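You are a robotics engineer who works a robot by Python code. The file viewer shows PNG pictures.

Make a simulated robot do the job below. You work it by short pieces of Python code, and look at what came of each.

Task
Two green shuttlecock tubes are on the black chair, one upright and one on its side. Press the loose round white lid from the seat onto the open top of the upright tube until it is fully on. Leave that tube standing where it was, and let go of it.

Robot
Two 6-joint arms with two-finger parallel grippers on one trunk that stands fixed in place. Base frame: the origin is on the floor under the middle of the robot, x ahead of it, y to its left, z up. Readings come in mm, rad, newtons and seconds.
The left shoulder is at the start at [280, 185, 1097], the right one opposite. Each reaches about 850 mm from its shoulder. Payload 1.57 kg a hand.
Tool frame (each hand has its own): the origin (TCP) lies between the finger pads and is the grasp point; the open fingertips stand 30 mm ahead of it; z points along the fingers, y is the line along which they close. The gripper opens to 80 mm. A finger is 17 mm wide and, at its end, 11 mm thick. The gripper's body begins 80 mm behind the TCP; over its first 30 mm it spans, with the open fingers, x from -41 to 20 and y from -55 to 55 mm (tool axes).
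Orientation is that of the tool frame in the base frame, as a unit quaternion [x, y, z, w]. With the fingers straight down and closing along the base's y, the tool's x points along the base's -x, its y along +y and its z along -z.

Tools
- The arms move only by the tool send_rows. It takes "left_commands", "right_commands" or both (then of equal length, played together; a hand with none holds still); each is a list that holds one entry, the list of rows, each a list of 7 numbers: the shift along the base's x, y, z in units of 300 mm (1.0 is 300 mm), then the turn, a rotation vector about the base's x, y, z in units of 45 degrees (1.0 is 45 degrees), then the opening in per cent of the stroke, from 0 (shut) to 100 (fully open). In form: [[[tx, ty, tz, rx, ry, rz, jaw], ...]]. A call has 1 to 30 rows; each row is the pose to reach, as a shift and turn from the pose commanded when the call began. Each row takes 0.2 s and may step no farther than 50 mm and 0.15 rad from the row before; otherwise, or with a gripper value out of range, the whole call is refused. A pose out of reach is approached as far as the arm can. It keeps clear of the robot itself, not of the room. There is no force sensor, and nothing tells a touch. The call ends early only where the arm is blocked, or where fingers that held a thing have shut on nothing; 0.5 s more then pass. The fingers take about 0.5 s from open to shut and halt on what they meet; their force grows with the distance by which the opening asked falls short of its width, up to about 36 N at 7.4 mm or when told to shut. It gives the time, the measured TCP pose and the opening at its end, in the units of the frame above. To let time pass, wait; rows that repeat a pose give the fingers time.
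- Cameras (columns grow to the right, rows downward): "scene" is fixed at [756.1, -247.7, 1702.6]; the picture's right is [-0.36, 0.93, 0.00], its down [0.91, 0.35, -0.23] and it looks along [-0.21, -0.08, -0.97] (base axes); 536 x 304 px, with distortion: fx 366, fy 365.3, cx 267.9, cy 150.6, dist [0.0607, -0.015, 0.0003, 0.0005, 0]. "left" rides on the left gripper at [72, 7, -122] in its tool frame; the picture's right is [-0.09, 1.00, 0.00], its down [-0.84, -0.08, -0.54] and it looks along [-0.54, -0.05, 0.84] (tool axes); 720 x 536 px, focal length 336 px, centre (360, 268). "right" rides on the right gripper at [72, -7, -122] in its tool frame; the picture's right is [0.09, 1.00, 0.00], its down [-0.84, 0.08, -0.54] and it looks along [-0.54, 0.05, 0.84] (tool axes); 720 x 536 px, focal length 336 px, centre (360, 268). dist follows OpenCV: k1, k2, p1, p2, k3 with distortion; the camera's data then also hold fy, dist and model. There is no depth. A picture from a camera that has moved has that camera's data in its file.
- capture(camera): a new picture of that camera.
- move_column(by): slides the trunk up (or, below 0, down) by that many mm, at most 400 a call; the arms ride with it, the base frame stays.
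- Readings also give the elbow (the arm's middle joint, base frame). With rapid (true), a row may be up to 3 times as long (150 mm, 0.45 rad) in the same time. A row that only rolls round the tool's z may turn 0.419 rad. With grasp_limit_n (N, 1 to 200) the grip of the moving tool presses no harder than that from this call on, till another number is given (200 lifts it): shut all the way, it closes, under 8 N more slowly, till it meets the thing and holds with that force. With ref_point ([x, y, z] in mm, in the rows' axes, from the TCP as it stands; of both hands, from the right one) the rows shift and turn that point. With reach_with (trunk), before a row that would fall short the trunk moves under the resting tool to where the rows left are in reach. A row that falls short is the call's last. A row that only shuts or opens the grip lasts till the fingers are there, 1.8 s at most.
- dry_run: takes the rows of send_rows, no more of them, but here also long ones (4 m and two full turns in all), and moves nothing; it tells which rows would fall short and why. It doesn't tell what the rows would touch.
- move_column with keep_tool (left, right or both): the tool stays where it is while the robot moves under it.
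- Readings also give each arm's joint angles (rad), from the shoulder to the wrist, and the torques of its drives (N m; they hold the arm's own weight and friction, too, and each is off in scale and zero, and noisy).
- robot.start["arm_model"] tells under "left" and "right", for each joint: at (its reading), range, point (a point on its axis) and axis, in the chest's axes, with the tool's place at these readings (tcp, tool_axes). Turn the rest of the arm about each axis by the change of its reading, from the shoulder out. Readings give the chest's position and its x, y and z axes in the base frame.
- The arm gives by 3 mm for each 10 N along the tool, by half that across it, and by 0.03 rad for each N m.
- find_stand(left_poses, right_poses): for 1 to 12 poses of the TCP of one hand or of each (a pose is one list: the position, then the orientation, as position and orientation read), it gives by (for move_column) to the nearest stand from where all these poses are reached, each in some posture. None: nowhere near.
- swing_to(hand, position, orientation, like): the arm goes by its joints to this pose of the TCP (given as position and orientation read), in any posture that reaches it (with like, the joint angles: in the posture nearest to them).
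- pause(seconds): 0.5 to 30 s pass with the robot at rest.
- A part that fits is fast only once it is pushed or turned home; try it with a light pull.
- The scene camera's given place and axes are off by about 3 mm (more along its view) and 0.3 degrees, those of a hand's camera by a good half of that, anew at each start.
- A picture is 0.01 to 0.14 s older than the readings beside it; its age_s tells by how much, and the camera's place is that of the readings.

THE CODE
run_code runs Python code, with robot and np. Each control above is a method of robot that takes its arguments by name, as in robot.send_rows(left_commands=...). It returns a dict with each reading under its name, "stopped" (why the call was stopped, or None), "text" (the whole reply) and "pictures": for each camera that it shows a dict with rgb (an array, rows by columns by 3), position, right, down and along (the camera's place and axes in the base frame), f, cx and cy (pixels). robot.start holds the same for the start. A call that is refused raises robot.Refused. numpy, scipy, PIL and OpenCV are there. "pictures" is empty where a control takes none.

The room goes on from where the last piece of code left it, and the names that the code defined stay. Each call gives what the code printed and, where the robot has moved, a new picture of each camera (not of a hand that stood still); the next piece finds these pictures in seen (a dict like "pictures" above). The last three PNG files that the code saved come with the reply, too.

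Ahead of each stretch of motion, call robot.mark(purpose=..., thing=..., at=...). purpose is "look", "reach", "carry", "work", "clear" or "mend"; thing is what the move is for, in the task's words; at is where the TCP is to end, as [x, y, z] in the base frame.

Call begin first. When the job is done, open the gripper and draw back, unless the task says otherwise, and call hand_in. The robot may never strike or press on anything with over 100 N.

Request:
begin()

```text
The code runs in /workdir/runs/start0.
time: 0.0
left_position: [630.1, -10.4, 1157.5]
left_orientation: [0.0, 1.0, 0.0, 0.0]
left_opening: 80.1
left_joint angles: [-0.51, 0.229, 0.0, 1.555, 0.0, 1.358, 0.51]
left_joint torques: [-0.76, -11.34, 0.17, -6.39, 0.11, -0.04, -0.12]
left_elbow: [374.9, 133.2, 1409.0]
right_position: [474.9, -418.5, 1156.7]
right_orientation: [0.0, 1.0, 0.0, 0.0]
right_opening: 80.1
right_joint angles: [0.871, -0.065, 0.0, 1.913, 0.0, 1.295, -0.869]
right_joint torques: [-0.13, -6.18, 0.01, -4.27, -0.01, 0.07, 0.02]
right_elbow: [289.6, -196.6, 1425.1]
trunk travel left (down, up): [-692.0, 298.0]
chest position: [279.8, 0.8, 1097.8]
chest axes: [[1.0, -0.0002, -0.0001], [0.0002, 1.0, 0.0], [0.0001, 0.0, 1.0]]
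at 0 s; pictures: scene, right, left
```

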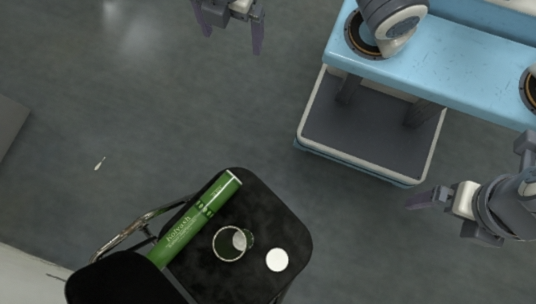

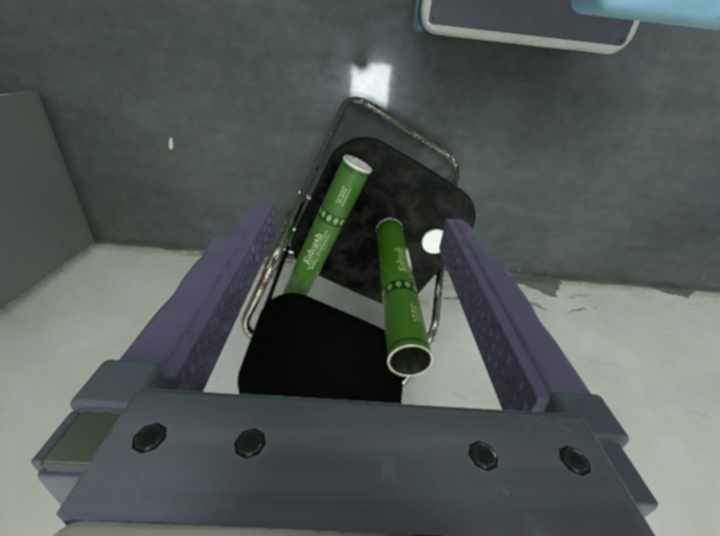

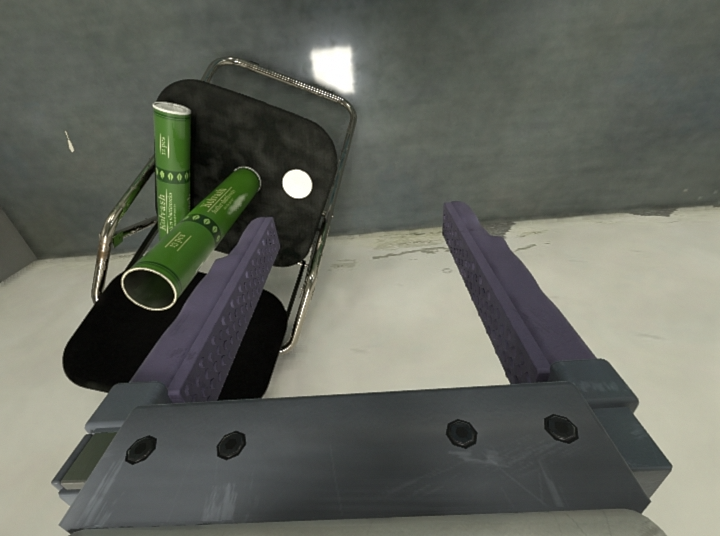

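```python
import cv2, json
from PIL import Image
S=robot.start
print(S.keys())
for k,p in S['pictures'].items():
    print(k,{a:b for a,b in p.items() if a!='rgb'})
print(S['arm_model'])
def crop(p,box,s,name):
    im=Image.fromarray(p['rgb']).crop(box); im=im.resize((im.width*s,im.height*s),Image.BICUBIC); im.save(name)
P0=S['pictures']
crop(P0['scene'],(150,150,330,304),6,'a.png')
crop(P0['left'],(100,80,340,330),4,'b.png')
crop(P0['right'],(280,140,480,390),4,'c.png')
```

```text
dict_keys(['stopped', 'text', 'time', 'left_position', 'left_orientation', 'left_opening', 'left_joint angles', 'left_joint torques', 'left_elbow', 'right_position', 'right_orientation', 'right_opening', 'right_joint angles', 'right_joint torques', 'right_elbow', 'trunk travel left (down, up)', 'chest position', 'chest axes', 'pictures', 'arm_model'])
scene {'position': array([ 756.1, -247.7, 1702.6]), 'right': array([-0.361 ,  0.9326,  0.    ]), 'down': array([ 0.9086,  0.3517, -0.2253]), 'along': array([-0.2101, -0.0813, -0.9743]), 'f': 366.0, 'cx': 267.9, 'cy': 150.6, 'fy': 365.3, 'dist': array([ 0.0607, -0.015 ,  0.0003,  0.0005,  0.    ]), 'model': 'radial', 'age_s': 0.027}
right {'position': array([ 403.6, -424.2, 1278.2]), 'right': array([-0.0912,  0.9958,  0.0016]), 'down': array([0.8364, 0.0758, 0.5428]), 'along': array([ 0.5404,  0.0509, -0.8398]), 'f': 336.2, 'cx': 360.0, 'cy': 268.0, 'age_s': 0.037}
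left {'position': array([ 558.6,   -4.8, 1279.9]), 'right': array([ 9.280e-02,  9.957e-01, -4.000e-04]), 'down': array([ 0.8364, -0.0777,  0.5425]), 'along': array([ 0.5402, -0.0507, -0.84  ]), 'f': 336.2, 'cx': 360.0, 'cy': 268.0, 'age_s': 0.02}
{'left': {'at': [-0.50981, 0.22934, 0.0, 1.55439, 0.00035, 1.35734, 0.50929], 'range': [[-1.95477, 1.95477], [-0.31416, 2.70526], [0.0, 0.0], [0.03491, 2.56563], [-2.86234, 2.86234], [-2.00713, 2.00713], [-3.00197, 3.00197]], 'point': [[-0.1, 185.0, -99.9], [-0.1, 185.0, 0.1], [19.5, 174.1, 96.1], [95.2, 131.7, 312.1], [181.3, 83.6, 327.0], [350.4, -10.9, 285.2], [350.4, -10.9, 215.2]], 'axis': [[-0.0001, 0.0, 1.0], [0.488, 0.8728, 0.0], [0.0, 0.0, 0.0], [0.488, 0.8728, 0.0], [-0.8531, 0.477, 0.2113], [0.488, 0.8729, -0.0003], [-0.0004, 0.0006, 1.0]], 'slides': [False, False, False, False, False, False, False], 'tcp': [350.5, -11.0, 60.2], 'tool_axes': [[-1.0, 0.0005, -0.0004], [0.0005, 1.0, -0.0006], [0.0004, -0.0006, -1.0]]}, 'right': {'at': [0.8704, -0.06545, 0.0, 1.91218, -0.00035, 1.29503, -0.87005], 'range': [[-1.95477, 1.95477], [-0.31416, 2.70526], [0.0, 0.0], [0.03491, 2.56563], [-2.86234, 2.86234], [-2.00713, 2.00713], [-3.00197, 3.00197]], 'point': [[-0.1, -185.0, -99.9], [-0.1, -185.0, 0.1], [-4.2, -180.0, 98.5], [8.9, -195.6, 330.3], [72.9, -271.6, 339.1], [195.8, -417.4, 285.1], [195.8, -417.4, 215.1]], 'axis': [[0.0001, 0.0, -1.0], [0.7646, 0.6445, 0.0], [0.0, 0.0, 0.0], [0.7646, 0.6445, 0.0], [0.6202, -0.7356, -0.2724], [0.7645, 0.6446, -0.0003], [-0.0003, 0.0, -1.0]], 'slides': [False, False, False, False, False, False, False], 'tcp': [195.8, -417.4, 60.1], 'tool_axes': [[-1.0, 0.0003, 0.0003], [0.0003, 1.0, 0.0], [-0.0003, 0.0, -1.0]]}}
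at 0 s; pictures: a.png, b.png, c.png
```

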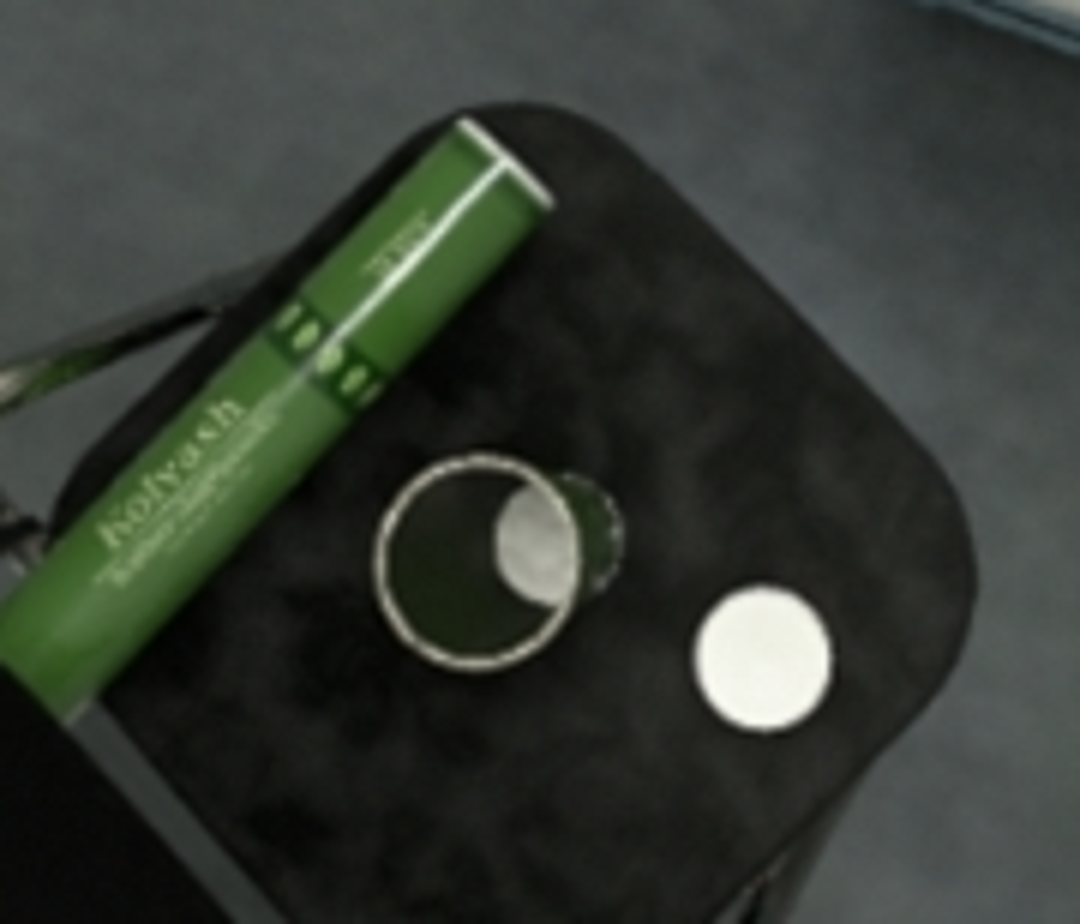

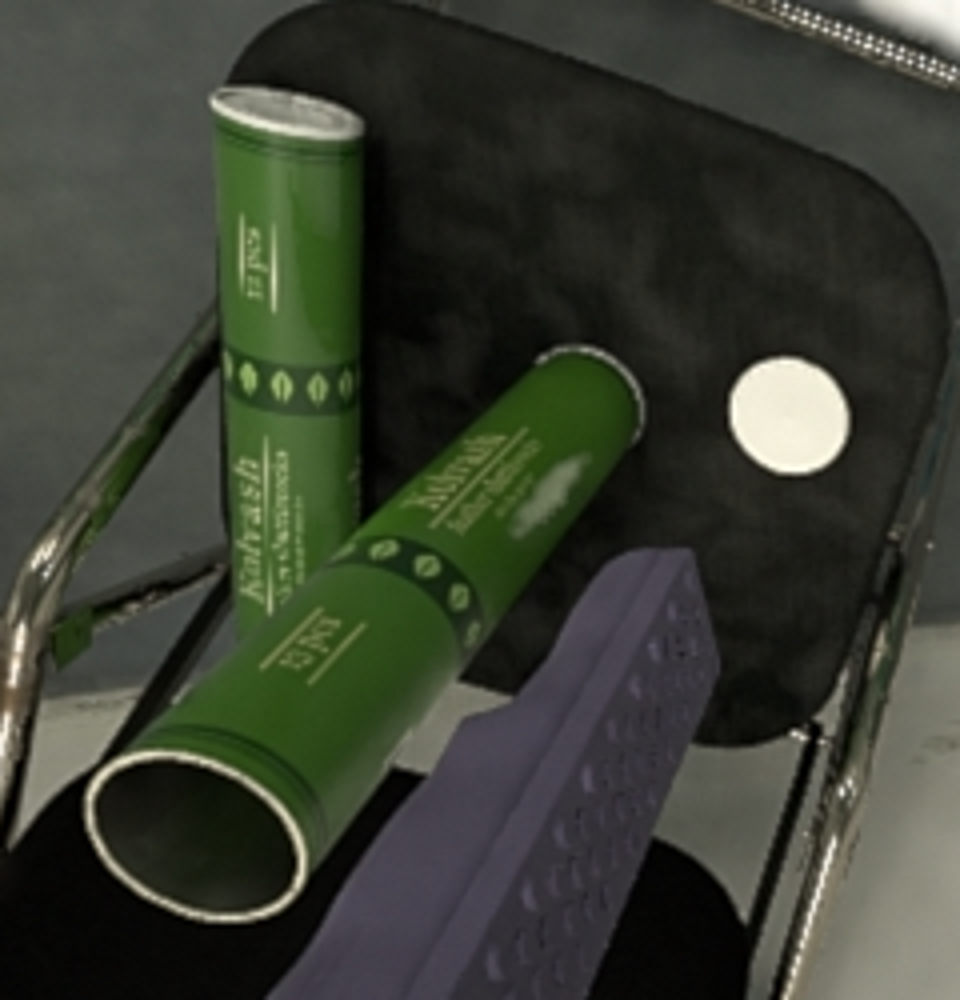

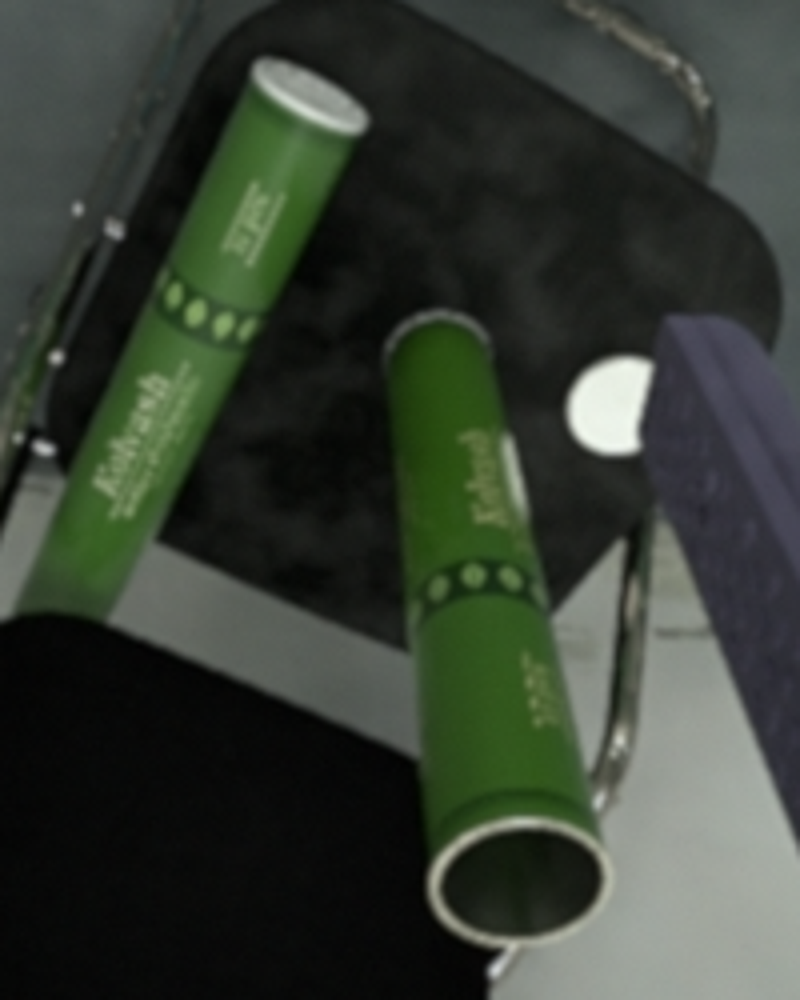

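```python
from scipy.optimize import least_squares
from scipy.ndimage import map_coordinates
from scipy.spatial.transform import Rotation as Rot
def camR(p):
    R=np.array([p['right'],p['down'],p['along']],float); U,_,V=np.linalg.svd(R); return U@V
def Kd(p):
    K=np.array([[p['f'],0,p['cx']],[0,p.get('fy',p['f']),p['cy']],[0,0,1]],float)
    return K,np.array(p.get('dist',np.zeros(5)),float)
def proj(p,X):
    X=np.atleast_2d(np.array(X,float)); K,d=Kd(p)
    Xc=(X-p['position'])@camR(p).T
    return cv2.projectPoints(Xc,np.zeros(3),np.zeros(3),K,d)[0][:,0]
def ray(p,uv):
    K,d=Kd(p); n=cv2.undistortPoints(np.array(uv,float).reshape(-1,1,2),K,d)[:,0]
    r=np.c_[n,np.ones(len(n))]@camR(p); return r/np.linalg.norm(r,axis=1)[:,None]
def tri(obs):
    A=np.zeros((3,3));b=np.zeros(3)
    for p,uv in obs:
        r=ray(p,uv)[0];M=np.eye(3)-np.outer(r,r);A+=M;b+=M@p['position']
    X=np.linalg.solve(A,b)
    return X,[ (proj(p,X)[0]-uv).round(1) for p,uv in obs]
def onz(p,uv,z):
    r=ray(p,uv); return p['position']+r*((z-p['position'][2])/r[:,2])[:,None]
sc=lambda x,y:np.array([150+(x+.5)/6-.5,150+(y+.5)/6-.5])
lf=lambda x,y:np.array([100+(x+.5)/4-.5,80+(y+.5)/4-.5])
rt=lambda x,y:np.array([280+(x+.5)/4-.5,140+(y+.5)/4-.5])
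print('rim',tri([(P0['scene'],sc(478,562)),(P0['left'],lf(197,836)),(P0['right'],rt(520,883))]))
print('lid',tri([(P0['scene'],sc(763,658)),(P0['left'],lf(789,415)),(P0['right'],rt(620,405))]))
print('base',tri([(P0['scene'],sc(557,540)),(P0['left'],lf(587,403)),(P0['right'],rt(439,357))]))
print('lying end',tri([(P0['scene'],sc(507,162)),(P0['left'],lf(287,112)),(P0['right'],rt(311,96))]))
```

```text
rim (array([ 799.24281544, -312.84261228,  917.00363969]), [array([1.8, 0.5]), array([-1. ,  0.5]), array([-1.9, -0.2])])
lid (array([ 814.8019531 , -187.36863774,  476.83469388]), [array([2.1, 0.8]), array([-1.3, -0.1]), array([-1.6,  0. ])])
base (array([ 798.8526463 , -312.99343696,  462.3928737 ]), [array([2.2, 0.9]), array([-1.2, -0.7]), array([-2.1,  0.5])])
lying end (array([ 620.8710602 , -413.62366011,  500.5258013 ]), [array([1.8, 1. ]), array([-1.5, -0.4]), array([-2. , -0.1])])
at 0 s; pictures: none, as the robot has not moved
```

```python
def gray(p): return p['rgb'].astype(float).mean(2)
def circ(c,r,n=72,ang=None):
    a=np.linspace(0,2*np.pi,n,endpoint=False) if ang is None else ang
    return np.array(c)+np.c_[r*np.cos(a),r*np.sin(a),0*a]
def radial(p,c,r0,r1,mode,n=72,ch=None):
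    g=gray(p) if ch is None else p['rgb'][...,ch].astype(float);out=[]
    rs=np.arange(r0,r1,0.1)
    for a in np.linspace(0,2*np.pi,n,endpoint=False):
        X=np.array(c)+np.c_[rs*np.cos(a),rs*np.sin(a),0*rs]
        uv=proj(p,X); v=map_coordinates(g,[uv[:,1],uv[:,0]],order=3)
        if mode=='ridge': i=np.argmax(v)
        else: i=np.argmin(np.gradient(v))
        out.append(uv[i])
    return np.array(out)
def fitc(p,uv,z):
    X=onz(p,uv,z)
    f=lambda q:np.hypot(X[:,0]-q[0],X[:,1]-q[1])-q[2]
    r=least_squares(f,[*X[:,:2].mean(0),33],loss='soft_l1',f_scale=.3)
    return r.x.round(2),np.median(abs(r.fun)).round(2)
rim0={};lid0={}
for k in P0:
    rim0[k]=radial(P0[k],[799,-313,917],25,44,'ridge',ch=2);print(k,'rim',fitc(P0[k],rim0[k],917))
    lid0[k]=radial(P0[k],[815,-187,477],20,52,'edge');print(k,'lid',fitc(P0[k],lid0[k],477))
crop(P0['left'],(270,160,325,210),16,'a.png')
crop(P0['left'],(140,90,205,130),16,'b.png')
crop(P0['scene'],(205,160,260,200),16,'c.png')
```

```text
scene rim (array([ 799.48, -317.26,   33.55]), np.float64(0.23))
scene lid (array([ 814.81, -194.79,   35.8 ]), np.float64(0.23))
right rim (array([ 800.27, -308.84,   34.29]), np.float64(0.23))
right lid (array([ 814.61, -190.16,   31.19]), np.float64(4.02))
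left rim (array([ 799.8 , -311.79,   33.94]), np.float64(0.12))
left lid (array([ 816.43, -184.37,   36.18]), np.float64(0.14))
at 0 s; pictures: a.png, b.png, c.png
```

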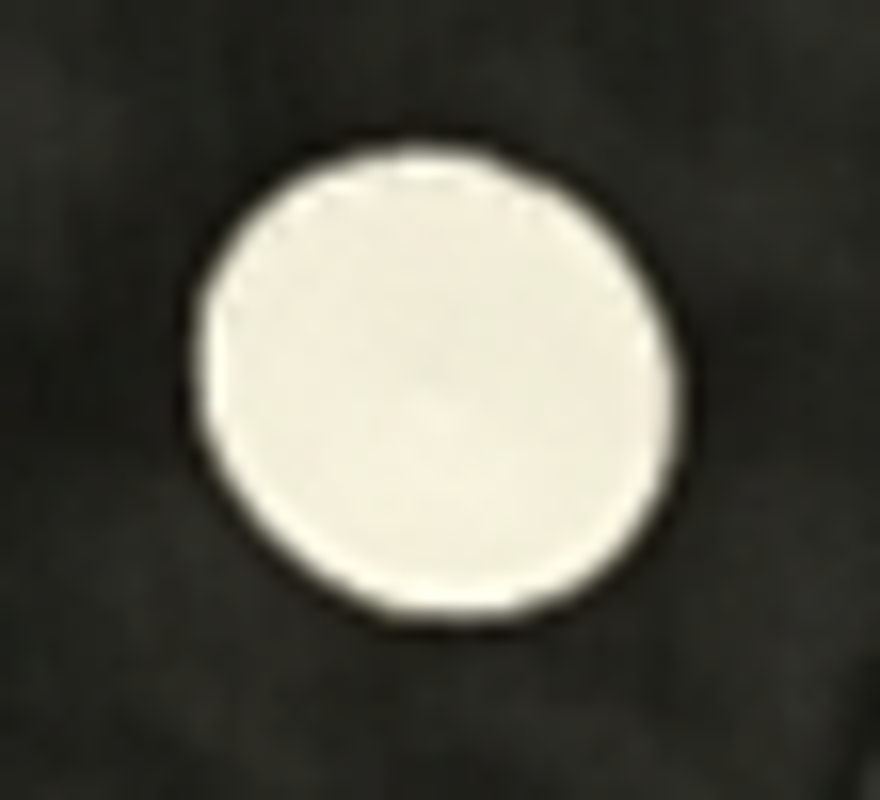

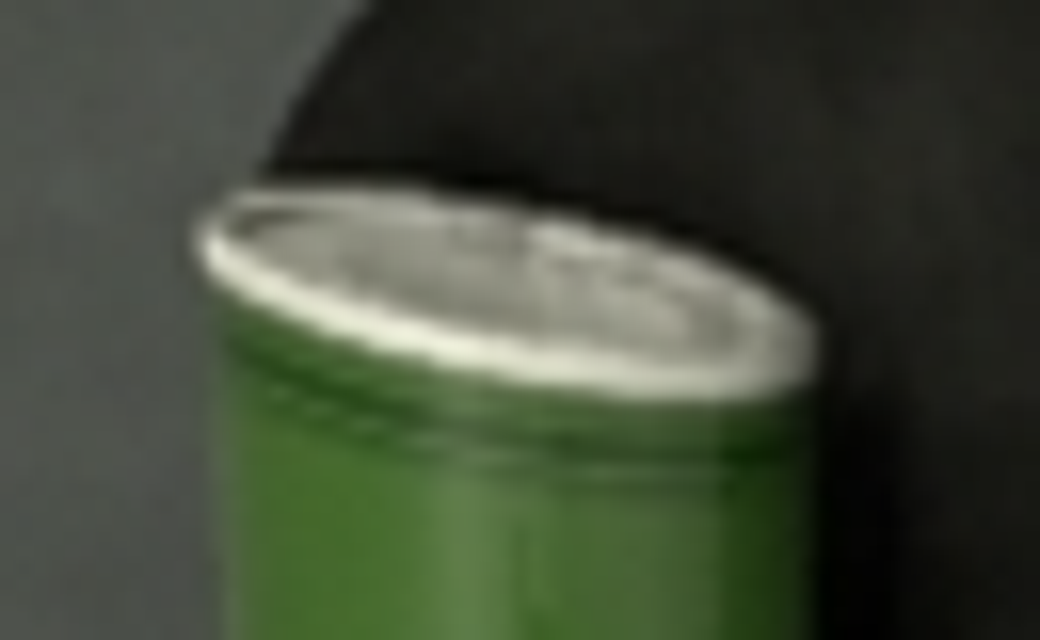

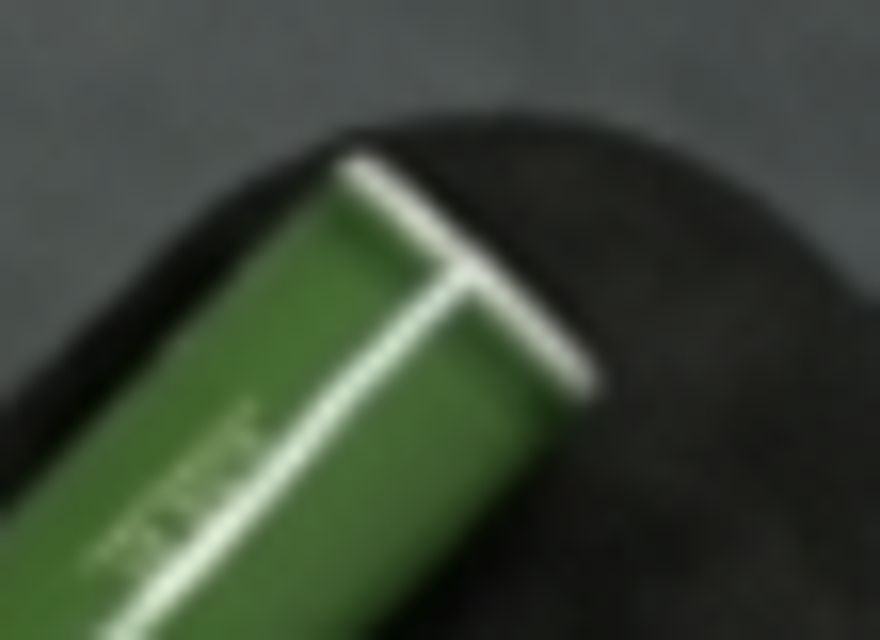

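```python
q=[0,1,0,0]
print(robot.find_stand(right_poses=[[815,-186,488]+q,[815,-186,1000]+q,[799,-312,1000]+q,[799,-312,920]+q]))
crop(P0['scene'],(0,0,536,304),3,'a.png')
crop(P0['left'],(40,40,380,410),3,'b.png')
crop(P0['right'],(220,80,500,410),3,'c.png')
```

```text
{'stopped': None, 'text': 'by: None', 'by': None, 'pictures': {}}
at 0 s; pictures: scene, a.png, b.png, c.png
```

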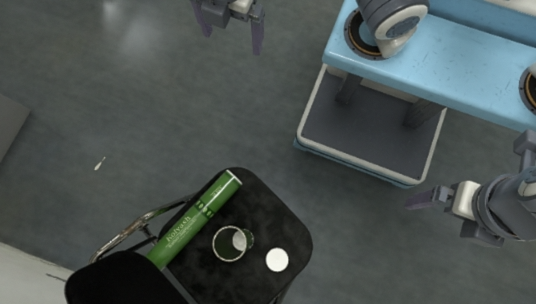

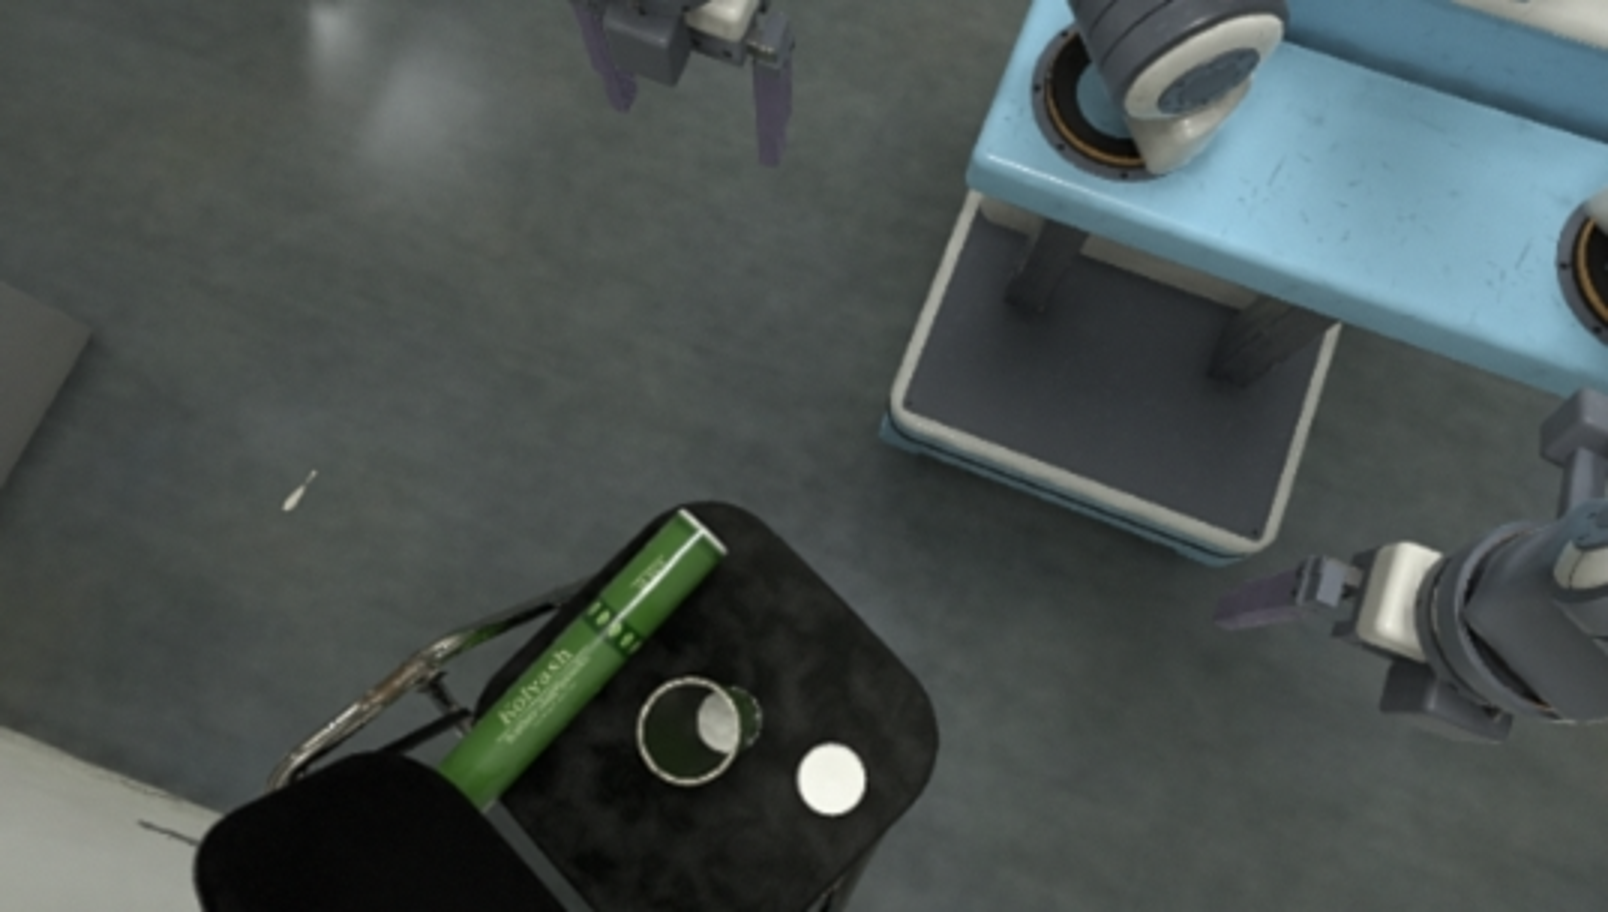

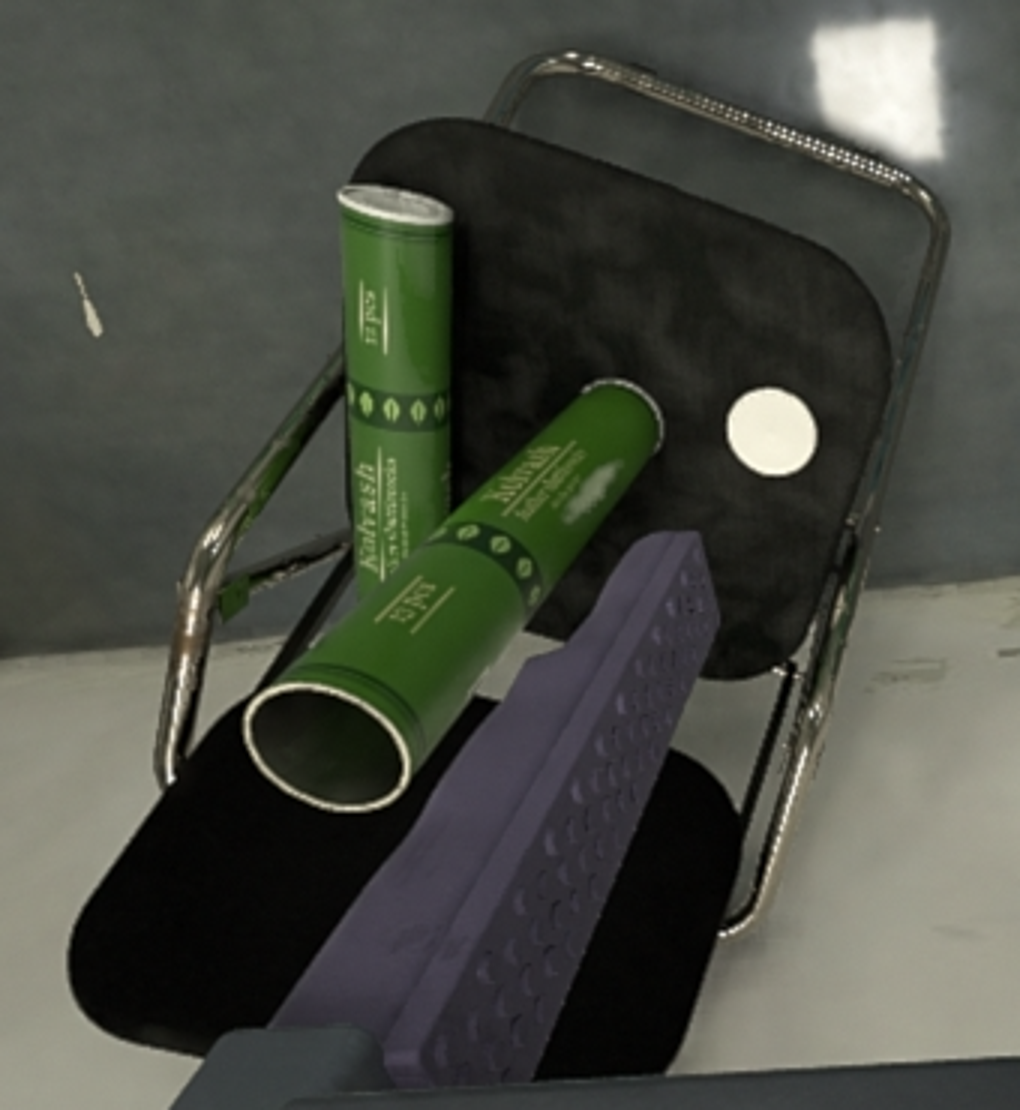

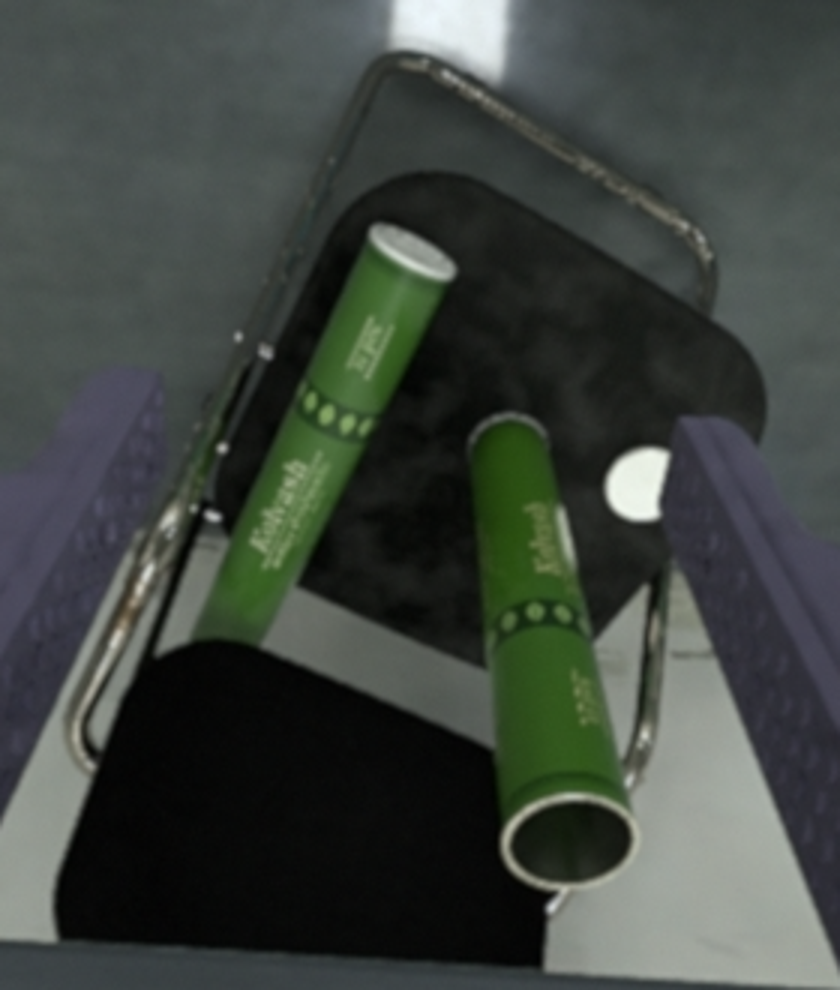

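```python
for ps in ([[815,-186,488]],[[815,-186,1000]],[[799,-312,1000]],[[799,-312,970]],[[815,-186,488],[799,-312,970]],[[815,-186,488],[799,-312,950]],[[815,-186,488],[815,-186,800]]):
    print(ps,robot.find_stand(right_poses=[p+q for p in ps])['by'])
print('back corner',tri([(P0['scene'],np.array([68,280.])),(P0['left'],np.array([64,362.])),(P0['right'],np.array([238,382.]))]))
print('frame L top',tri([(P0['left'],np.array([282,350.])),(P0['right'],np.array([403,382.]))]))
print('frame R top',tri([(P0['scene'],np.array([92,261.])),(P0['left'],np.array([96,300.])),(P0['right'],np.array([249,334.]))]))
AM=S['arm_model']['right']
def fk(j,AM=AM):
    T=np.eye(4);pts=[]
    for i in range(7):
        ax=np.array(AM['axis'][i]);pt=np.array(AM['point'][i])
        pts.append(T[:3,:3]@pt+T[:3,3])
        if np.linalg.norm(ax)<.5: continue
        R=Rot.from_rotvec(ax/np.linalg.norm(ax)*(j[i]-AM['at'][i])).as_matrix()
        M=np.eye(4);M[:3,:3]=R;M[:3,3]=pt-R@pt;T=T@M
    return T[:3,:3]@AM['tcp']+T[:3,3],T[:3,:3]@np.array(AM['tool_axes']).T,np.array(pts)
def ik(p,R,chest,j0=None,AM=AM):
    idx=[0,1,3,4,5,6]
    def full(x): j=np.zeros(7);j[idx]=x;return j
    def f(x):
        a,b,_=fk(full(x),AM);return np.r_[a+chest-p,300*Rot.from_matrix(b@R.T).as_rotvec()]
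    rg=np.array(AM['range'])[idx]
    r=least_squares(f,np.array(j0 if j0 is not None else AM['at'])[idx],bounds=(rg[:,0],rg[:,1]))
    return full(r.x).round(3),np.linalg.norm(r.fun).round(1),(fk(full(r.x),AM)[2][3]+chest).round()
RD=Rot.from_quat(q).as_matrix()
for dz in (-130,-160,-200,-250):
    ch=np.array(S['chest position'])+[0,0,dz]
    print(dz,ik(np.array([815,-186,490]),RD,ch),ik(np.array([799,-312,975]),RD,ch))
```

```text
[[815, -186, 488]] -400.0
[[815, -186, 1000]] 100.0
[[799, -312, 1000]] 100.0
[[799, -312, 970]] 100.0
[[815, -186, 488], [799, -312, 970]] None
[[815, -186, 488], [799, -312, 950]] None
[[815, -186, 488], [815, -186, 800]] -200.0
back corner (array([1006.13745257, -626.07110534,  825.0604998 ]), [array([1.1, 1.4]), array([ 0. , -3.8]), array([-2. ,  3.3])])
frame L top (array([1133.36147836, -244.73906975,  702.61509022]), [array([ 0.8, -4.5]), array([-0.8,  4.1])])
frame R top (array([ 977.22135553, -639.48041415,  695.2158173 ]), [array([4.6, 1.1]), array([-2. ,  4.9]), array([-3.1, -3.3])])
-130 (array([ 0.003,  1.602,  0.   ,  0.874, -0.   ,  0.666, -0.003]), np.float64(0.0), array([ 607., -185.,  922.])) (array([ 0.241,  0.711,  0.   ,  0.96 , -0.   ,  1.471, -0.241]), np.float64(0.0), array([ 514., -242., 1194.]))
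-160 (array([ 0.003,  1.502,  0.   ,  0.988, -0.   ,  0.652, -0.003]), np.float64(0.0), array([ 610., -185.,  925.])) (array([ 0.241,  0.722,  0.   ,  0.837, -0.   ,  1.583, -0.241]), np.float64(0.0), array([ 516., -242., 1161.]))
-200 (array([ 0.003,  1.383,  0.   ,  1.103, -0.   ,  0.656, -0.003]), np.float64(0.0), array([ 609., -185.,  924.])) (array([ 0.241,  0.781,  0.   ,  0.586, -0.   ,  1.775, -0.241]), np.float64(0.0), array([ 529., -245., 1106.]))
-250 (array([ 0.003,  1.25 ,  0.   ,  1.205, -0.   ,  0.687, -0.003]), np.float64(0.0), array([ 603., -185.,  918.])) (array([ 0.241,  0.872,  0.   ,  0.237, -0.   ,  2.007, -0.241]), np.float64(13.7), array([ 546., -250., 1032.]))
at 0 s; pictures: scene
```

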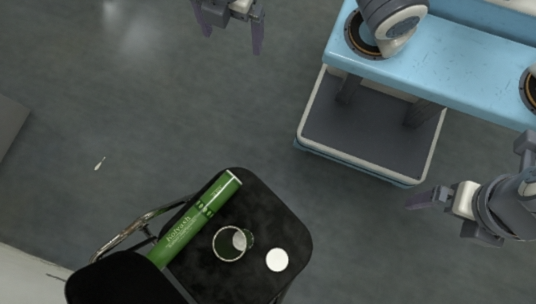

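```python
cur=np.array(S['right_position'])
for dz in (130,160,190):
  for p in ([815,-186,488],[799,-312,985],[815,-186,985]):
    d=(np.array(p)+[0,0,dz]-cur)/300
    print(dz,p,robot.dry_run(right_commands=[[[*map(float,d),0,0,0,100]]])['text'])
```

```text
130 [815, -186, 488] every row is in reach
130 [799, -312, 985] every row is in reach
130 [815, -186, 985] every row is in reach
160 [815, -186, 488] every row is in reach
160 [799, -312, 985] every row is in reach
160 [815, -186, 985] every row is in reach
190 [815, -186, 488] every row is in reach
190 [799, -312, 985] every row is in reach
190 [815, -186, 985] every row is in reach
at 0 s; pictures: scene
```

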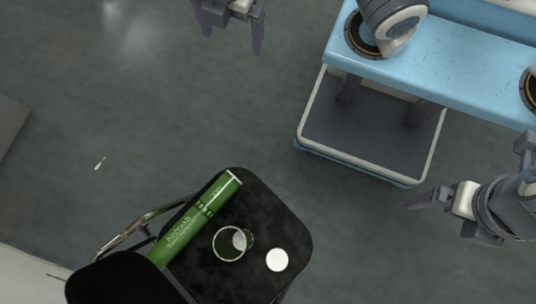

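```python
robot.mark(purpose="reach",thing="loose round white lid",at=[475,-418,1007])
r=robot.move_column(by=-150);print(r['text']);R1=r
```

```text
time: 2.4
left_position: [631.4, -10.6, 1007.7]
left_orientation: [0.0, 1.0, -0.001, 0.001]
left_opening: 80.1
left_joint angles: [-0.51, 0.229, 0.0, 1.552, 0.0, 1.36, 0.51]
left_joint torques: [-0.65, -11.43, 0.18, -6.19, 0.08, -0.11, -0.1]
left_elbow: [377.2, 130.8, 1260.9]
right_position: [476.1, -418.1, 1007.9]
right_orientation: [0.0, 1.0, 0.0, 0.0]
right_opening: 80.1
right_joint angles: [0.871, -0.065, 0.0, 1.909, 0.0, 1.299, -0.869]
right_joint torques: [-0.2, -6.06, 0.03, -4.2, -0.01, -0.05, 0.02]
right_elbow: [290.0, -198.1, 1278.7]
trunk travel left (down, up): [-542.0, 448.0]
chest position: [278.7, -0.4, 947.8]
chest axes: [[1.0, 0.0, -0.0001], [0.0, 1.0, 0.0], [0.0001, 0.0, 1.0]]
at 2 s; pictures: scene, right, left
```

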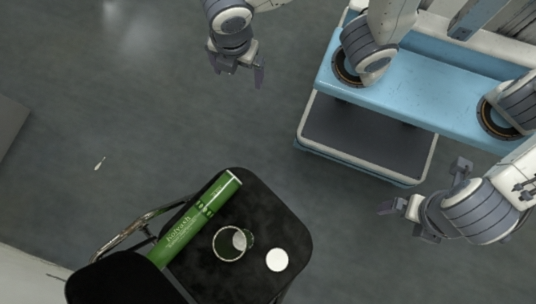

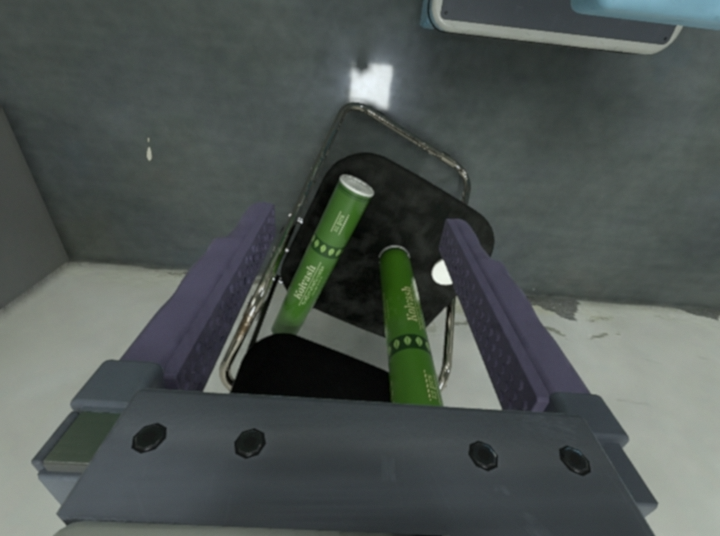

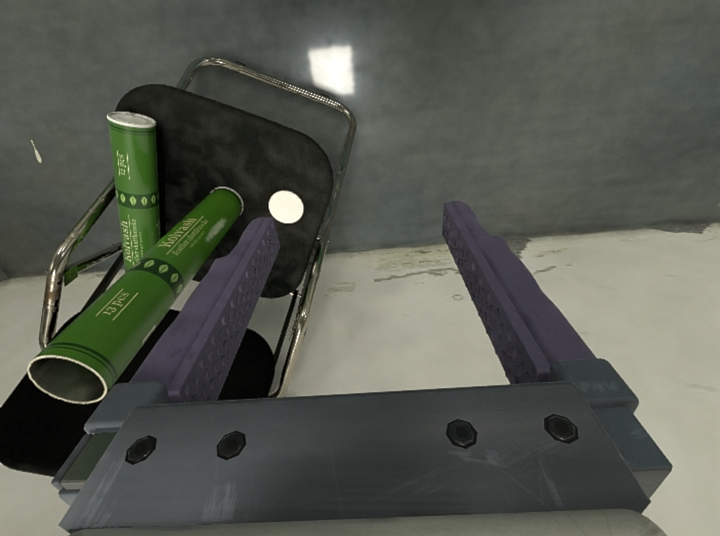

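```python
P1=dict(seen)
def bez(pts,step=42,nmin=3):
    pts=np.array(pts,float);t=np.linspace(0,1,400)[:,None];c=[p[None] for p in pts]
    while len(c)>1:c=[(1-t)*a+t*b for a,b in zip(c[:-1],c[1:])]
    c=c[0];s=np.r_[0,np.cumsum(np.linalg.norm(np.diff(c,axis=0),axis=1))]
    n=max(nmin,int(np.ceil(s[-1]/step))+2)
    w=np.ones(n);w[0]=w[-1]=.4
    if n>4:w[1]=w[-2]=.75
    u=np.cumsum(w)/w.sum()
    return np.c_[[np.interp(u*s[-1],s,c[:,i]) for i in range(3)]].T,u
cmd=np.array(R1['right_position'],float)
def go(via,jaw,step=42,rot=(0,0,0),nmin=3,**kw):
    global cmd
    W,u=bez([cmd]+list(via),step,nmin)
    rows=[[*map(float,(w-cmd)/300),*map(float,np.array(rot)*a/45),jaw] for w,a in zip(W,u)]
    r=robot.send_rows(right_commands=[rows],**kw);cmd=W[-1].copy()
    print(r['stopped'],r['time'],'cmd',cmd.round(1),*[f"\n{k} {r[k]}" for k in r if k.startswith('right') or k.startswith('chest p')])
    return r
W,_=bez([cmd,[560,-200,900],[725,-186,610]]);print(np.hypot(W[:,0]-799,W[:,1]+312).min(),np.linalg.norm(np.diff(W,axis=0),axis=1).max())
robot.mark(purpose="reach",thing="loose round white lid",at=[725,-186,610])
R2=go([[560,-200,900],[725,-186,610]],100)
```

```text
146.12323566086263 38.2172616954864
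None 6.1 cmd [ 725. -186.  610.] 
right_position [725.6, -187.6, 608.8] 
right_orientation [0.0, 1.0, 0.0, -0.001] 
right_opening 80.1 
right_joint angles [0.005, 1.025, 0.0, 1.716, 0.0, 0.403, -0.005] 
right_joint torques [-0.16, -15.58, -0.02, -2.19, 0.02, -0.01, -0.01] 
right_elbow [579.2, -188.2, 1085.2] 
right joints allow a turn about the tool's z of [2.967, -2.967] 
chest position [278.7, -0.4, 947.7]
at 6 s; pictures: scene, right
```

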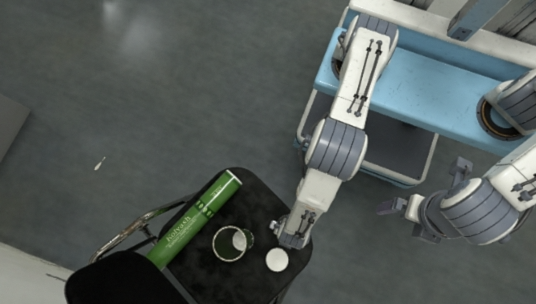

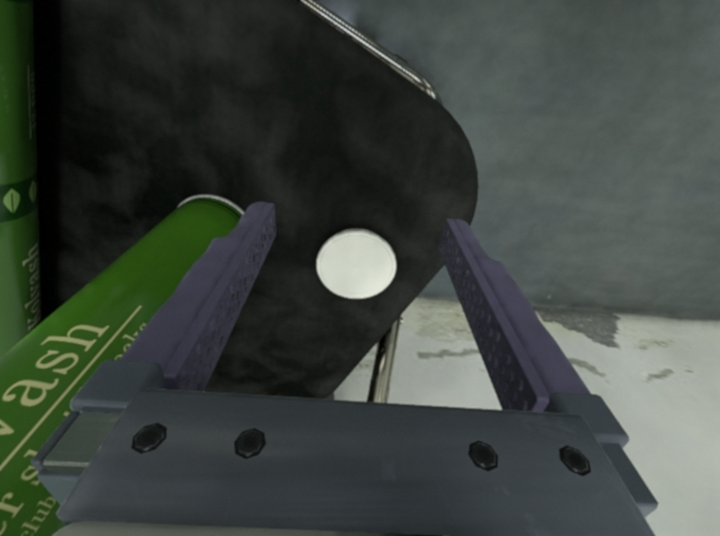

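```python
P2=dict(seen)
P2['left']=robot.capture(camera='left')['pictures']['left']
crop(P2['right'],(305,218,410,310),10,'a.png')
crop(P2['right'],(165,180,265,240),10,'b.png')
Image.fromarray(P2['left']['rgb']).save('c.png')
uv=radial(P2['right'],[815,-186,477],25,48,'edge')
for z in (465,470,475,480):print(z,fitc(P2['right'],uv,z),fitc(P0['left'],lid0['left'],z))
```

```text
465 (array([ 821.45, -181.93,   37.94]), np.float64(0.24)) (array([ 820.28, -187.05,   36.72]), np.float64(0.15))
470 (array([ 818.28, -182.15,   37.23]), np.float64(0.24)) (array([ 818.68, -185.93,   36.49]), np.float64(0.15))
475 (array([ 815.12, -182.37,   36.52]), np.float64(0.23)) (array([ 817.07, -184.82,   36.27]), np.float64(0.14))
480 (array([ 811.95, -182.59,   35.8 ]), np.float64(0.23)) (array([ 815.47, -183.7 ,   36.04]), np.float64(0.14))
at 6 s; pictures: a.png, b.png, c.png
```

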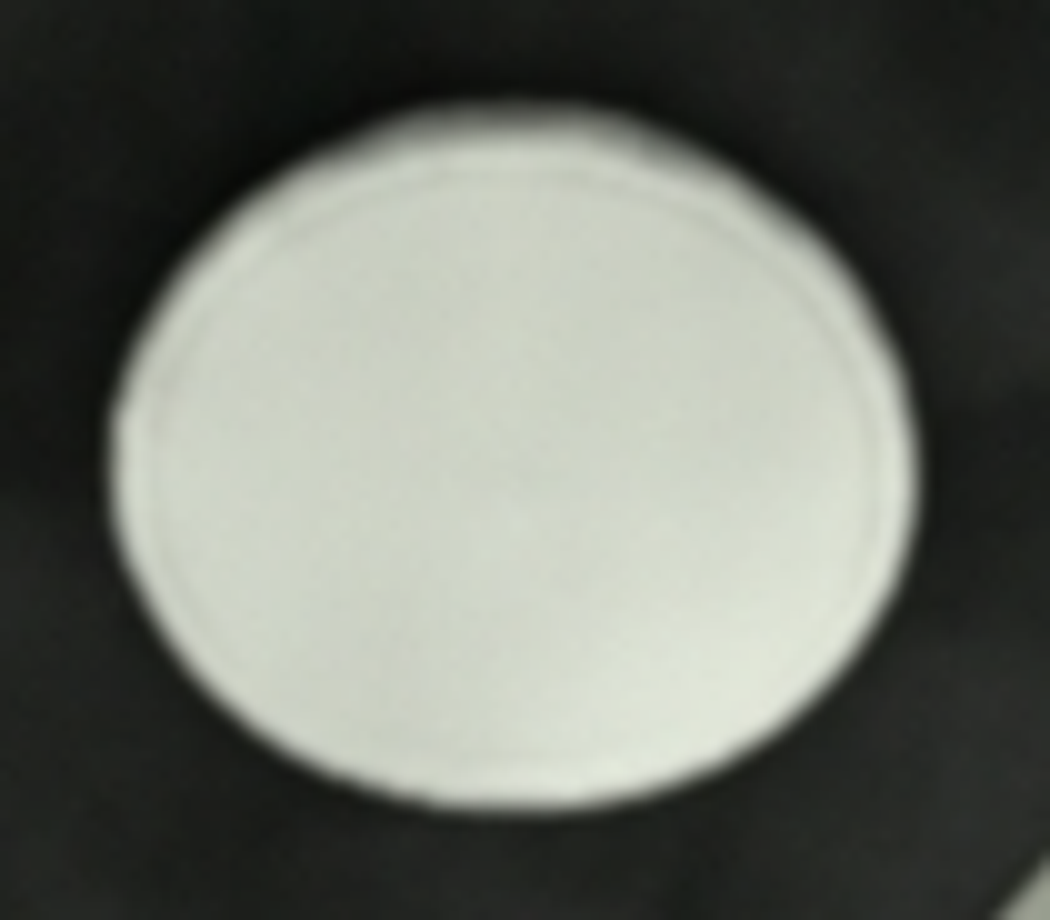

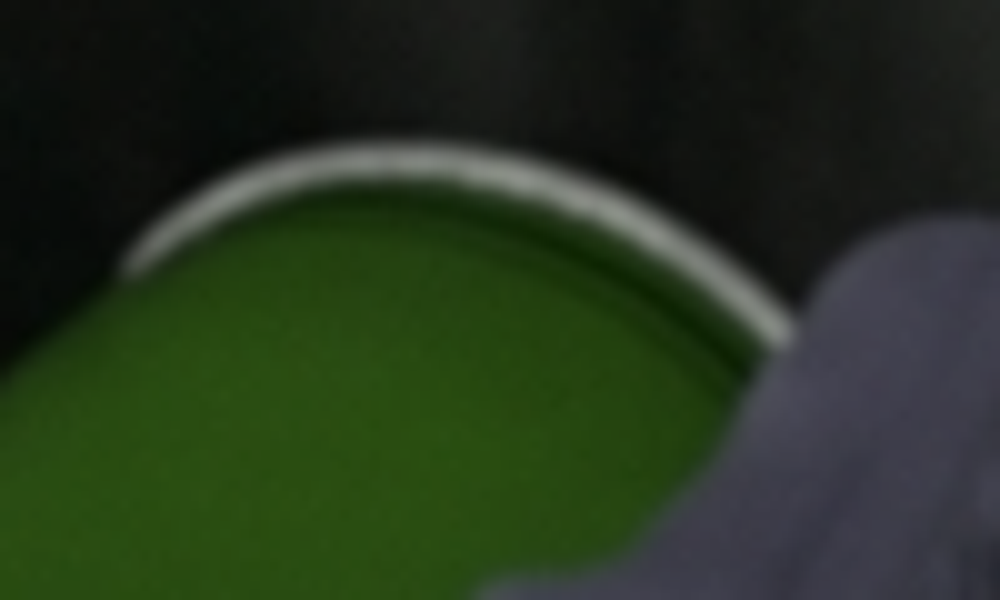

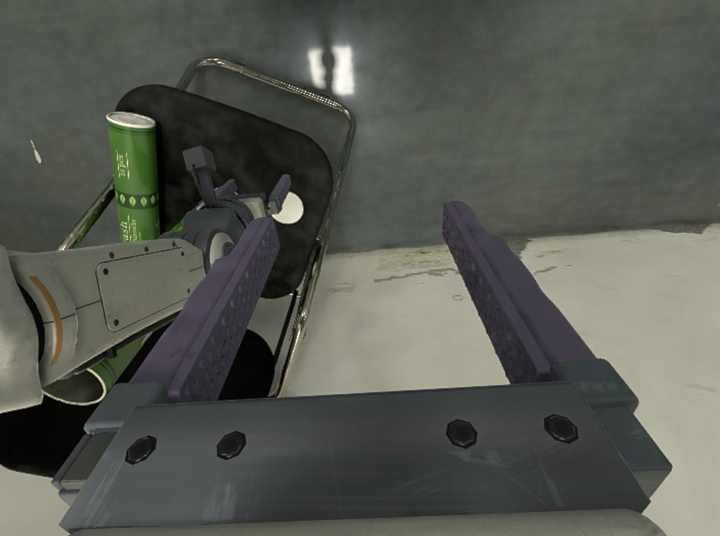

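```python
robot.mark(purpose="reach",thing="loose round white lid",at=[815,-182.5,528])
R3=go([[805,-182.5,580],[815,-182,528]],100,step=36)
```

```text
None 7.8 cmd [ 815. -182.  528.] 
right_position [814.4, -180.9, 528.1] 
right_orientation [0.0, 1.0, 0.0, -0.001] 
right_opening 80.1 
right_joint angles [-0.005, 1.415, 0.0, 1.077, 0.0, 0.653, 0.007] 
right_joint torques [-0.37, -18.02, 0.0, -3.17, 0.01, -0.02, 0.05] 
right_elbow [611.9, -181.7, 965.3] 
right joints allow a turn about the tool's z of [2.967, -2.967] 
chest position [278.7, -0.4, 947.7]
at 8 s; pictures: scene, right
```

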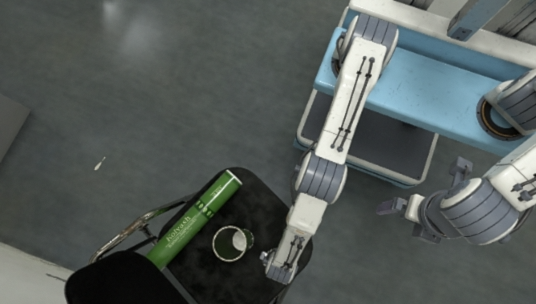

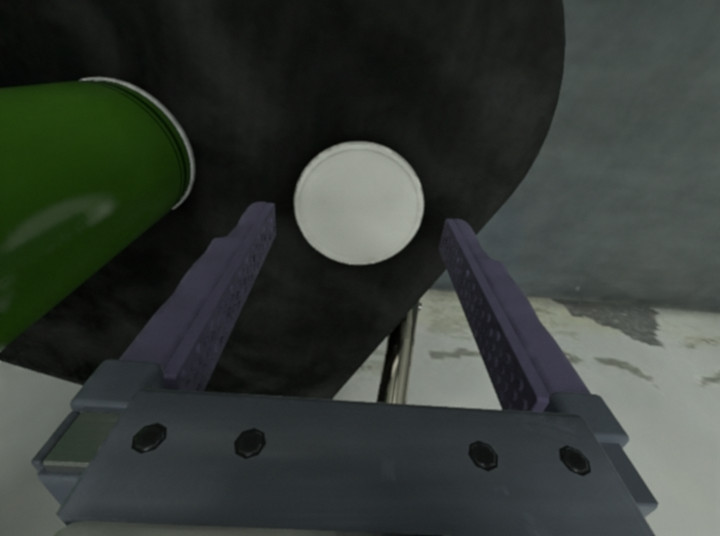

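```python
P3=dict(seen)
def avg(cam,n=6):
    ps=[robot.capture(camera=cam)['pictures'][cam] for _ in range(n)]
    p=dict(ps[0]);p['rgb']=np.mean([x['rgb'] for x in ps],0).round().astype(np.uint8);return p
P3['right']=avg('right');P3['left']=avg('left',2)
print({k:v for k,v in P3['right'].items() if k!='rgb'});print({k:v for k,v in P2['right'].items() if k!='rgb'})
crop(P3['right'],(280,130,440,280),7,'a.png')
crop(P3['right'],(60,60,220,225),6,'b.png')
uv2=radial(P2['right'],[815,-182,475],25,45,'edge');uv3=radial(P3['right'],[815,-182,475],25,42,'edge')
far=np.r_[0:21,52:72]
for z in (468,470,472,474,476,478,480):print(z,fitc(P2['right'],uv2[far],z),fitc(P3['right'],uv3[far],z))
im=P3['right']['rgb'].copy();im=cv2.resize(im,None,fx=4,fy=4,interpolation=cv2.INTER_CUBIC)
def tool2base(r,X): return np.array(r['right_position'])+Rot.from_quat(r['right_orientation']).apply(X)
for X in ([8.5,40,30],[-8.5,40,30],[8.5,-40,30],[-8.5,-40,30],[8.5,51,30],[8.5,-51,30]):
    u=(proj(P3['right'],tool2base(R3,X))[0]+.5)*4-.5;cv2.circle(im,tuple(int(round(a)) for a in u),3,(255,0,0),-1)
Image.fromarray(im).crop((880,680,2000,1200)).save('c.png')
```

```text
{'position': array([ 743.1, -188.4,  649.7]), 'right': array([-9.170e-02,  9.958e-01, -7.000e-04]), 'down': array([0.8384, 0.0775, 0.5395]), 'along': array([ 0.5373,  0.0489, -0.842 ]), 'f': 336.2, 'cx': 360.0, 'cy': 268.0, 'age_s': 0.038}
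{'position': array([ 653.1, -193.6,  730.8]), 'right': array([-9.110e-02,  9.958e-01,  1.000e-04]), 'down': array([0.838 , 0.0766, 0.5403]), 'along': array([ 0.538 ,  0.0494, -0.8414]), 'f': 336.2, 'cx': 360.0, 'cy': 268.0, 'age_s': 0.04}
468 (array([ 820.1 , -182.05,   37.19]), np.float64(0.08)) (array([ 819.28, -182.38,   37.34]), np.float64(0.07))
470 (array([ 818.83, -182.14,   36.9 ]), np.float64(0.07)) (array([ 818.44, -182.44,   36.93]), np.float64(0.07))
472 (array([ 817.56, -182.23,   36.62]), np.float64(0.07)) (array([ 817.6 , -182.51,   36.52]), np.float64(0.07))
474 (array([ 816.29, -182.32,   36.34]), np.float64(0.07)) (array([ 816.76, -182.58,   36.1 ]), np.float64(0.06))
476 (array([ 815.02, -182.4 ,   36.05]), np.float64(0.07)) (array([ 815.92, -182.64,   35.69]), np.float64(0.06))
478 (array([ 813.75, -182.49,   35.77]), np.float64(0.07)) (array([ 815.08, -182.71,   35.28]), np.float64(0.06))
480 (array([ 812.48, -182.58,   35.49]), np.float64(0.07)) (array([ 814.25, -182.77,   34.87]), np.float64(0.06))
at 8 s; pictures: a.png, b.png, c.png
```

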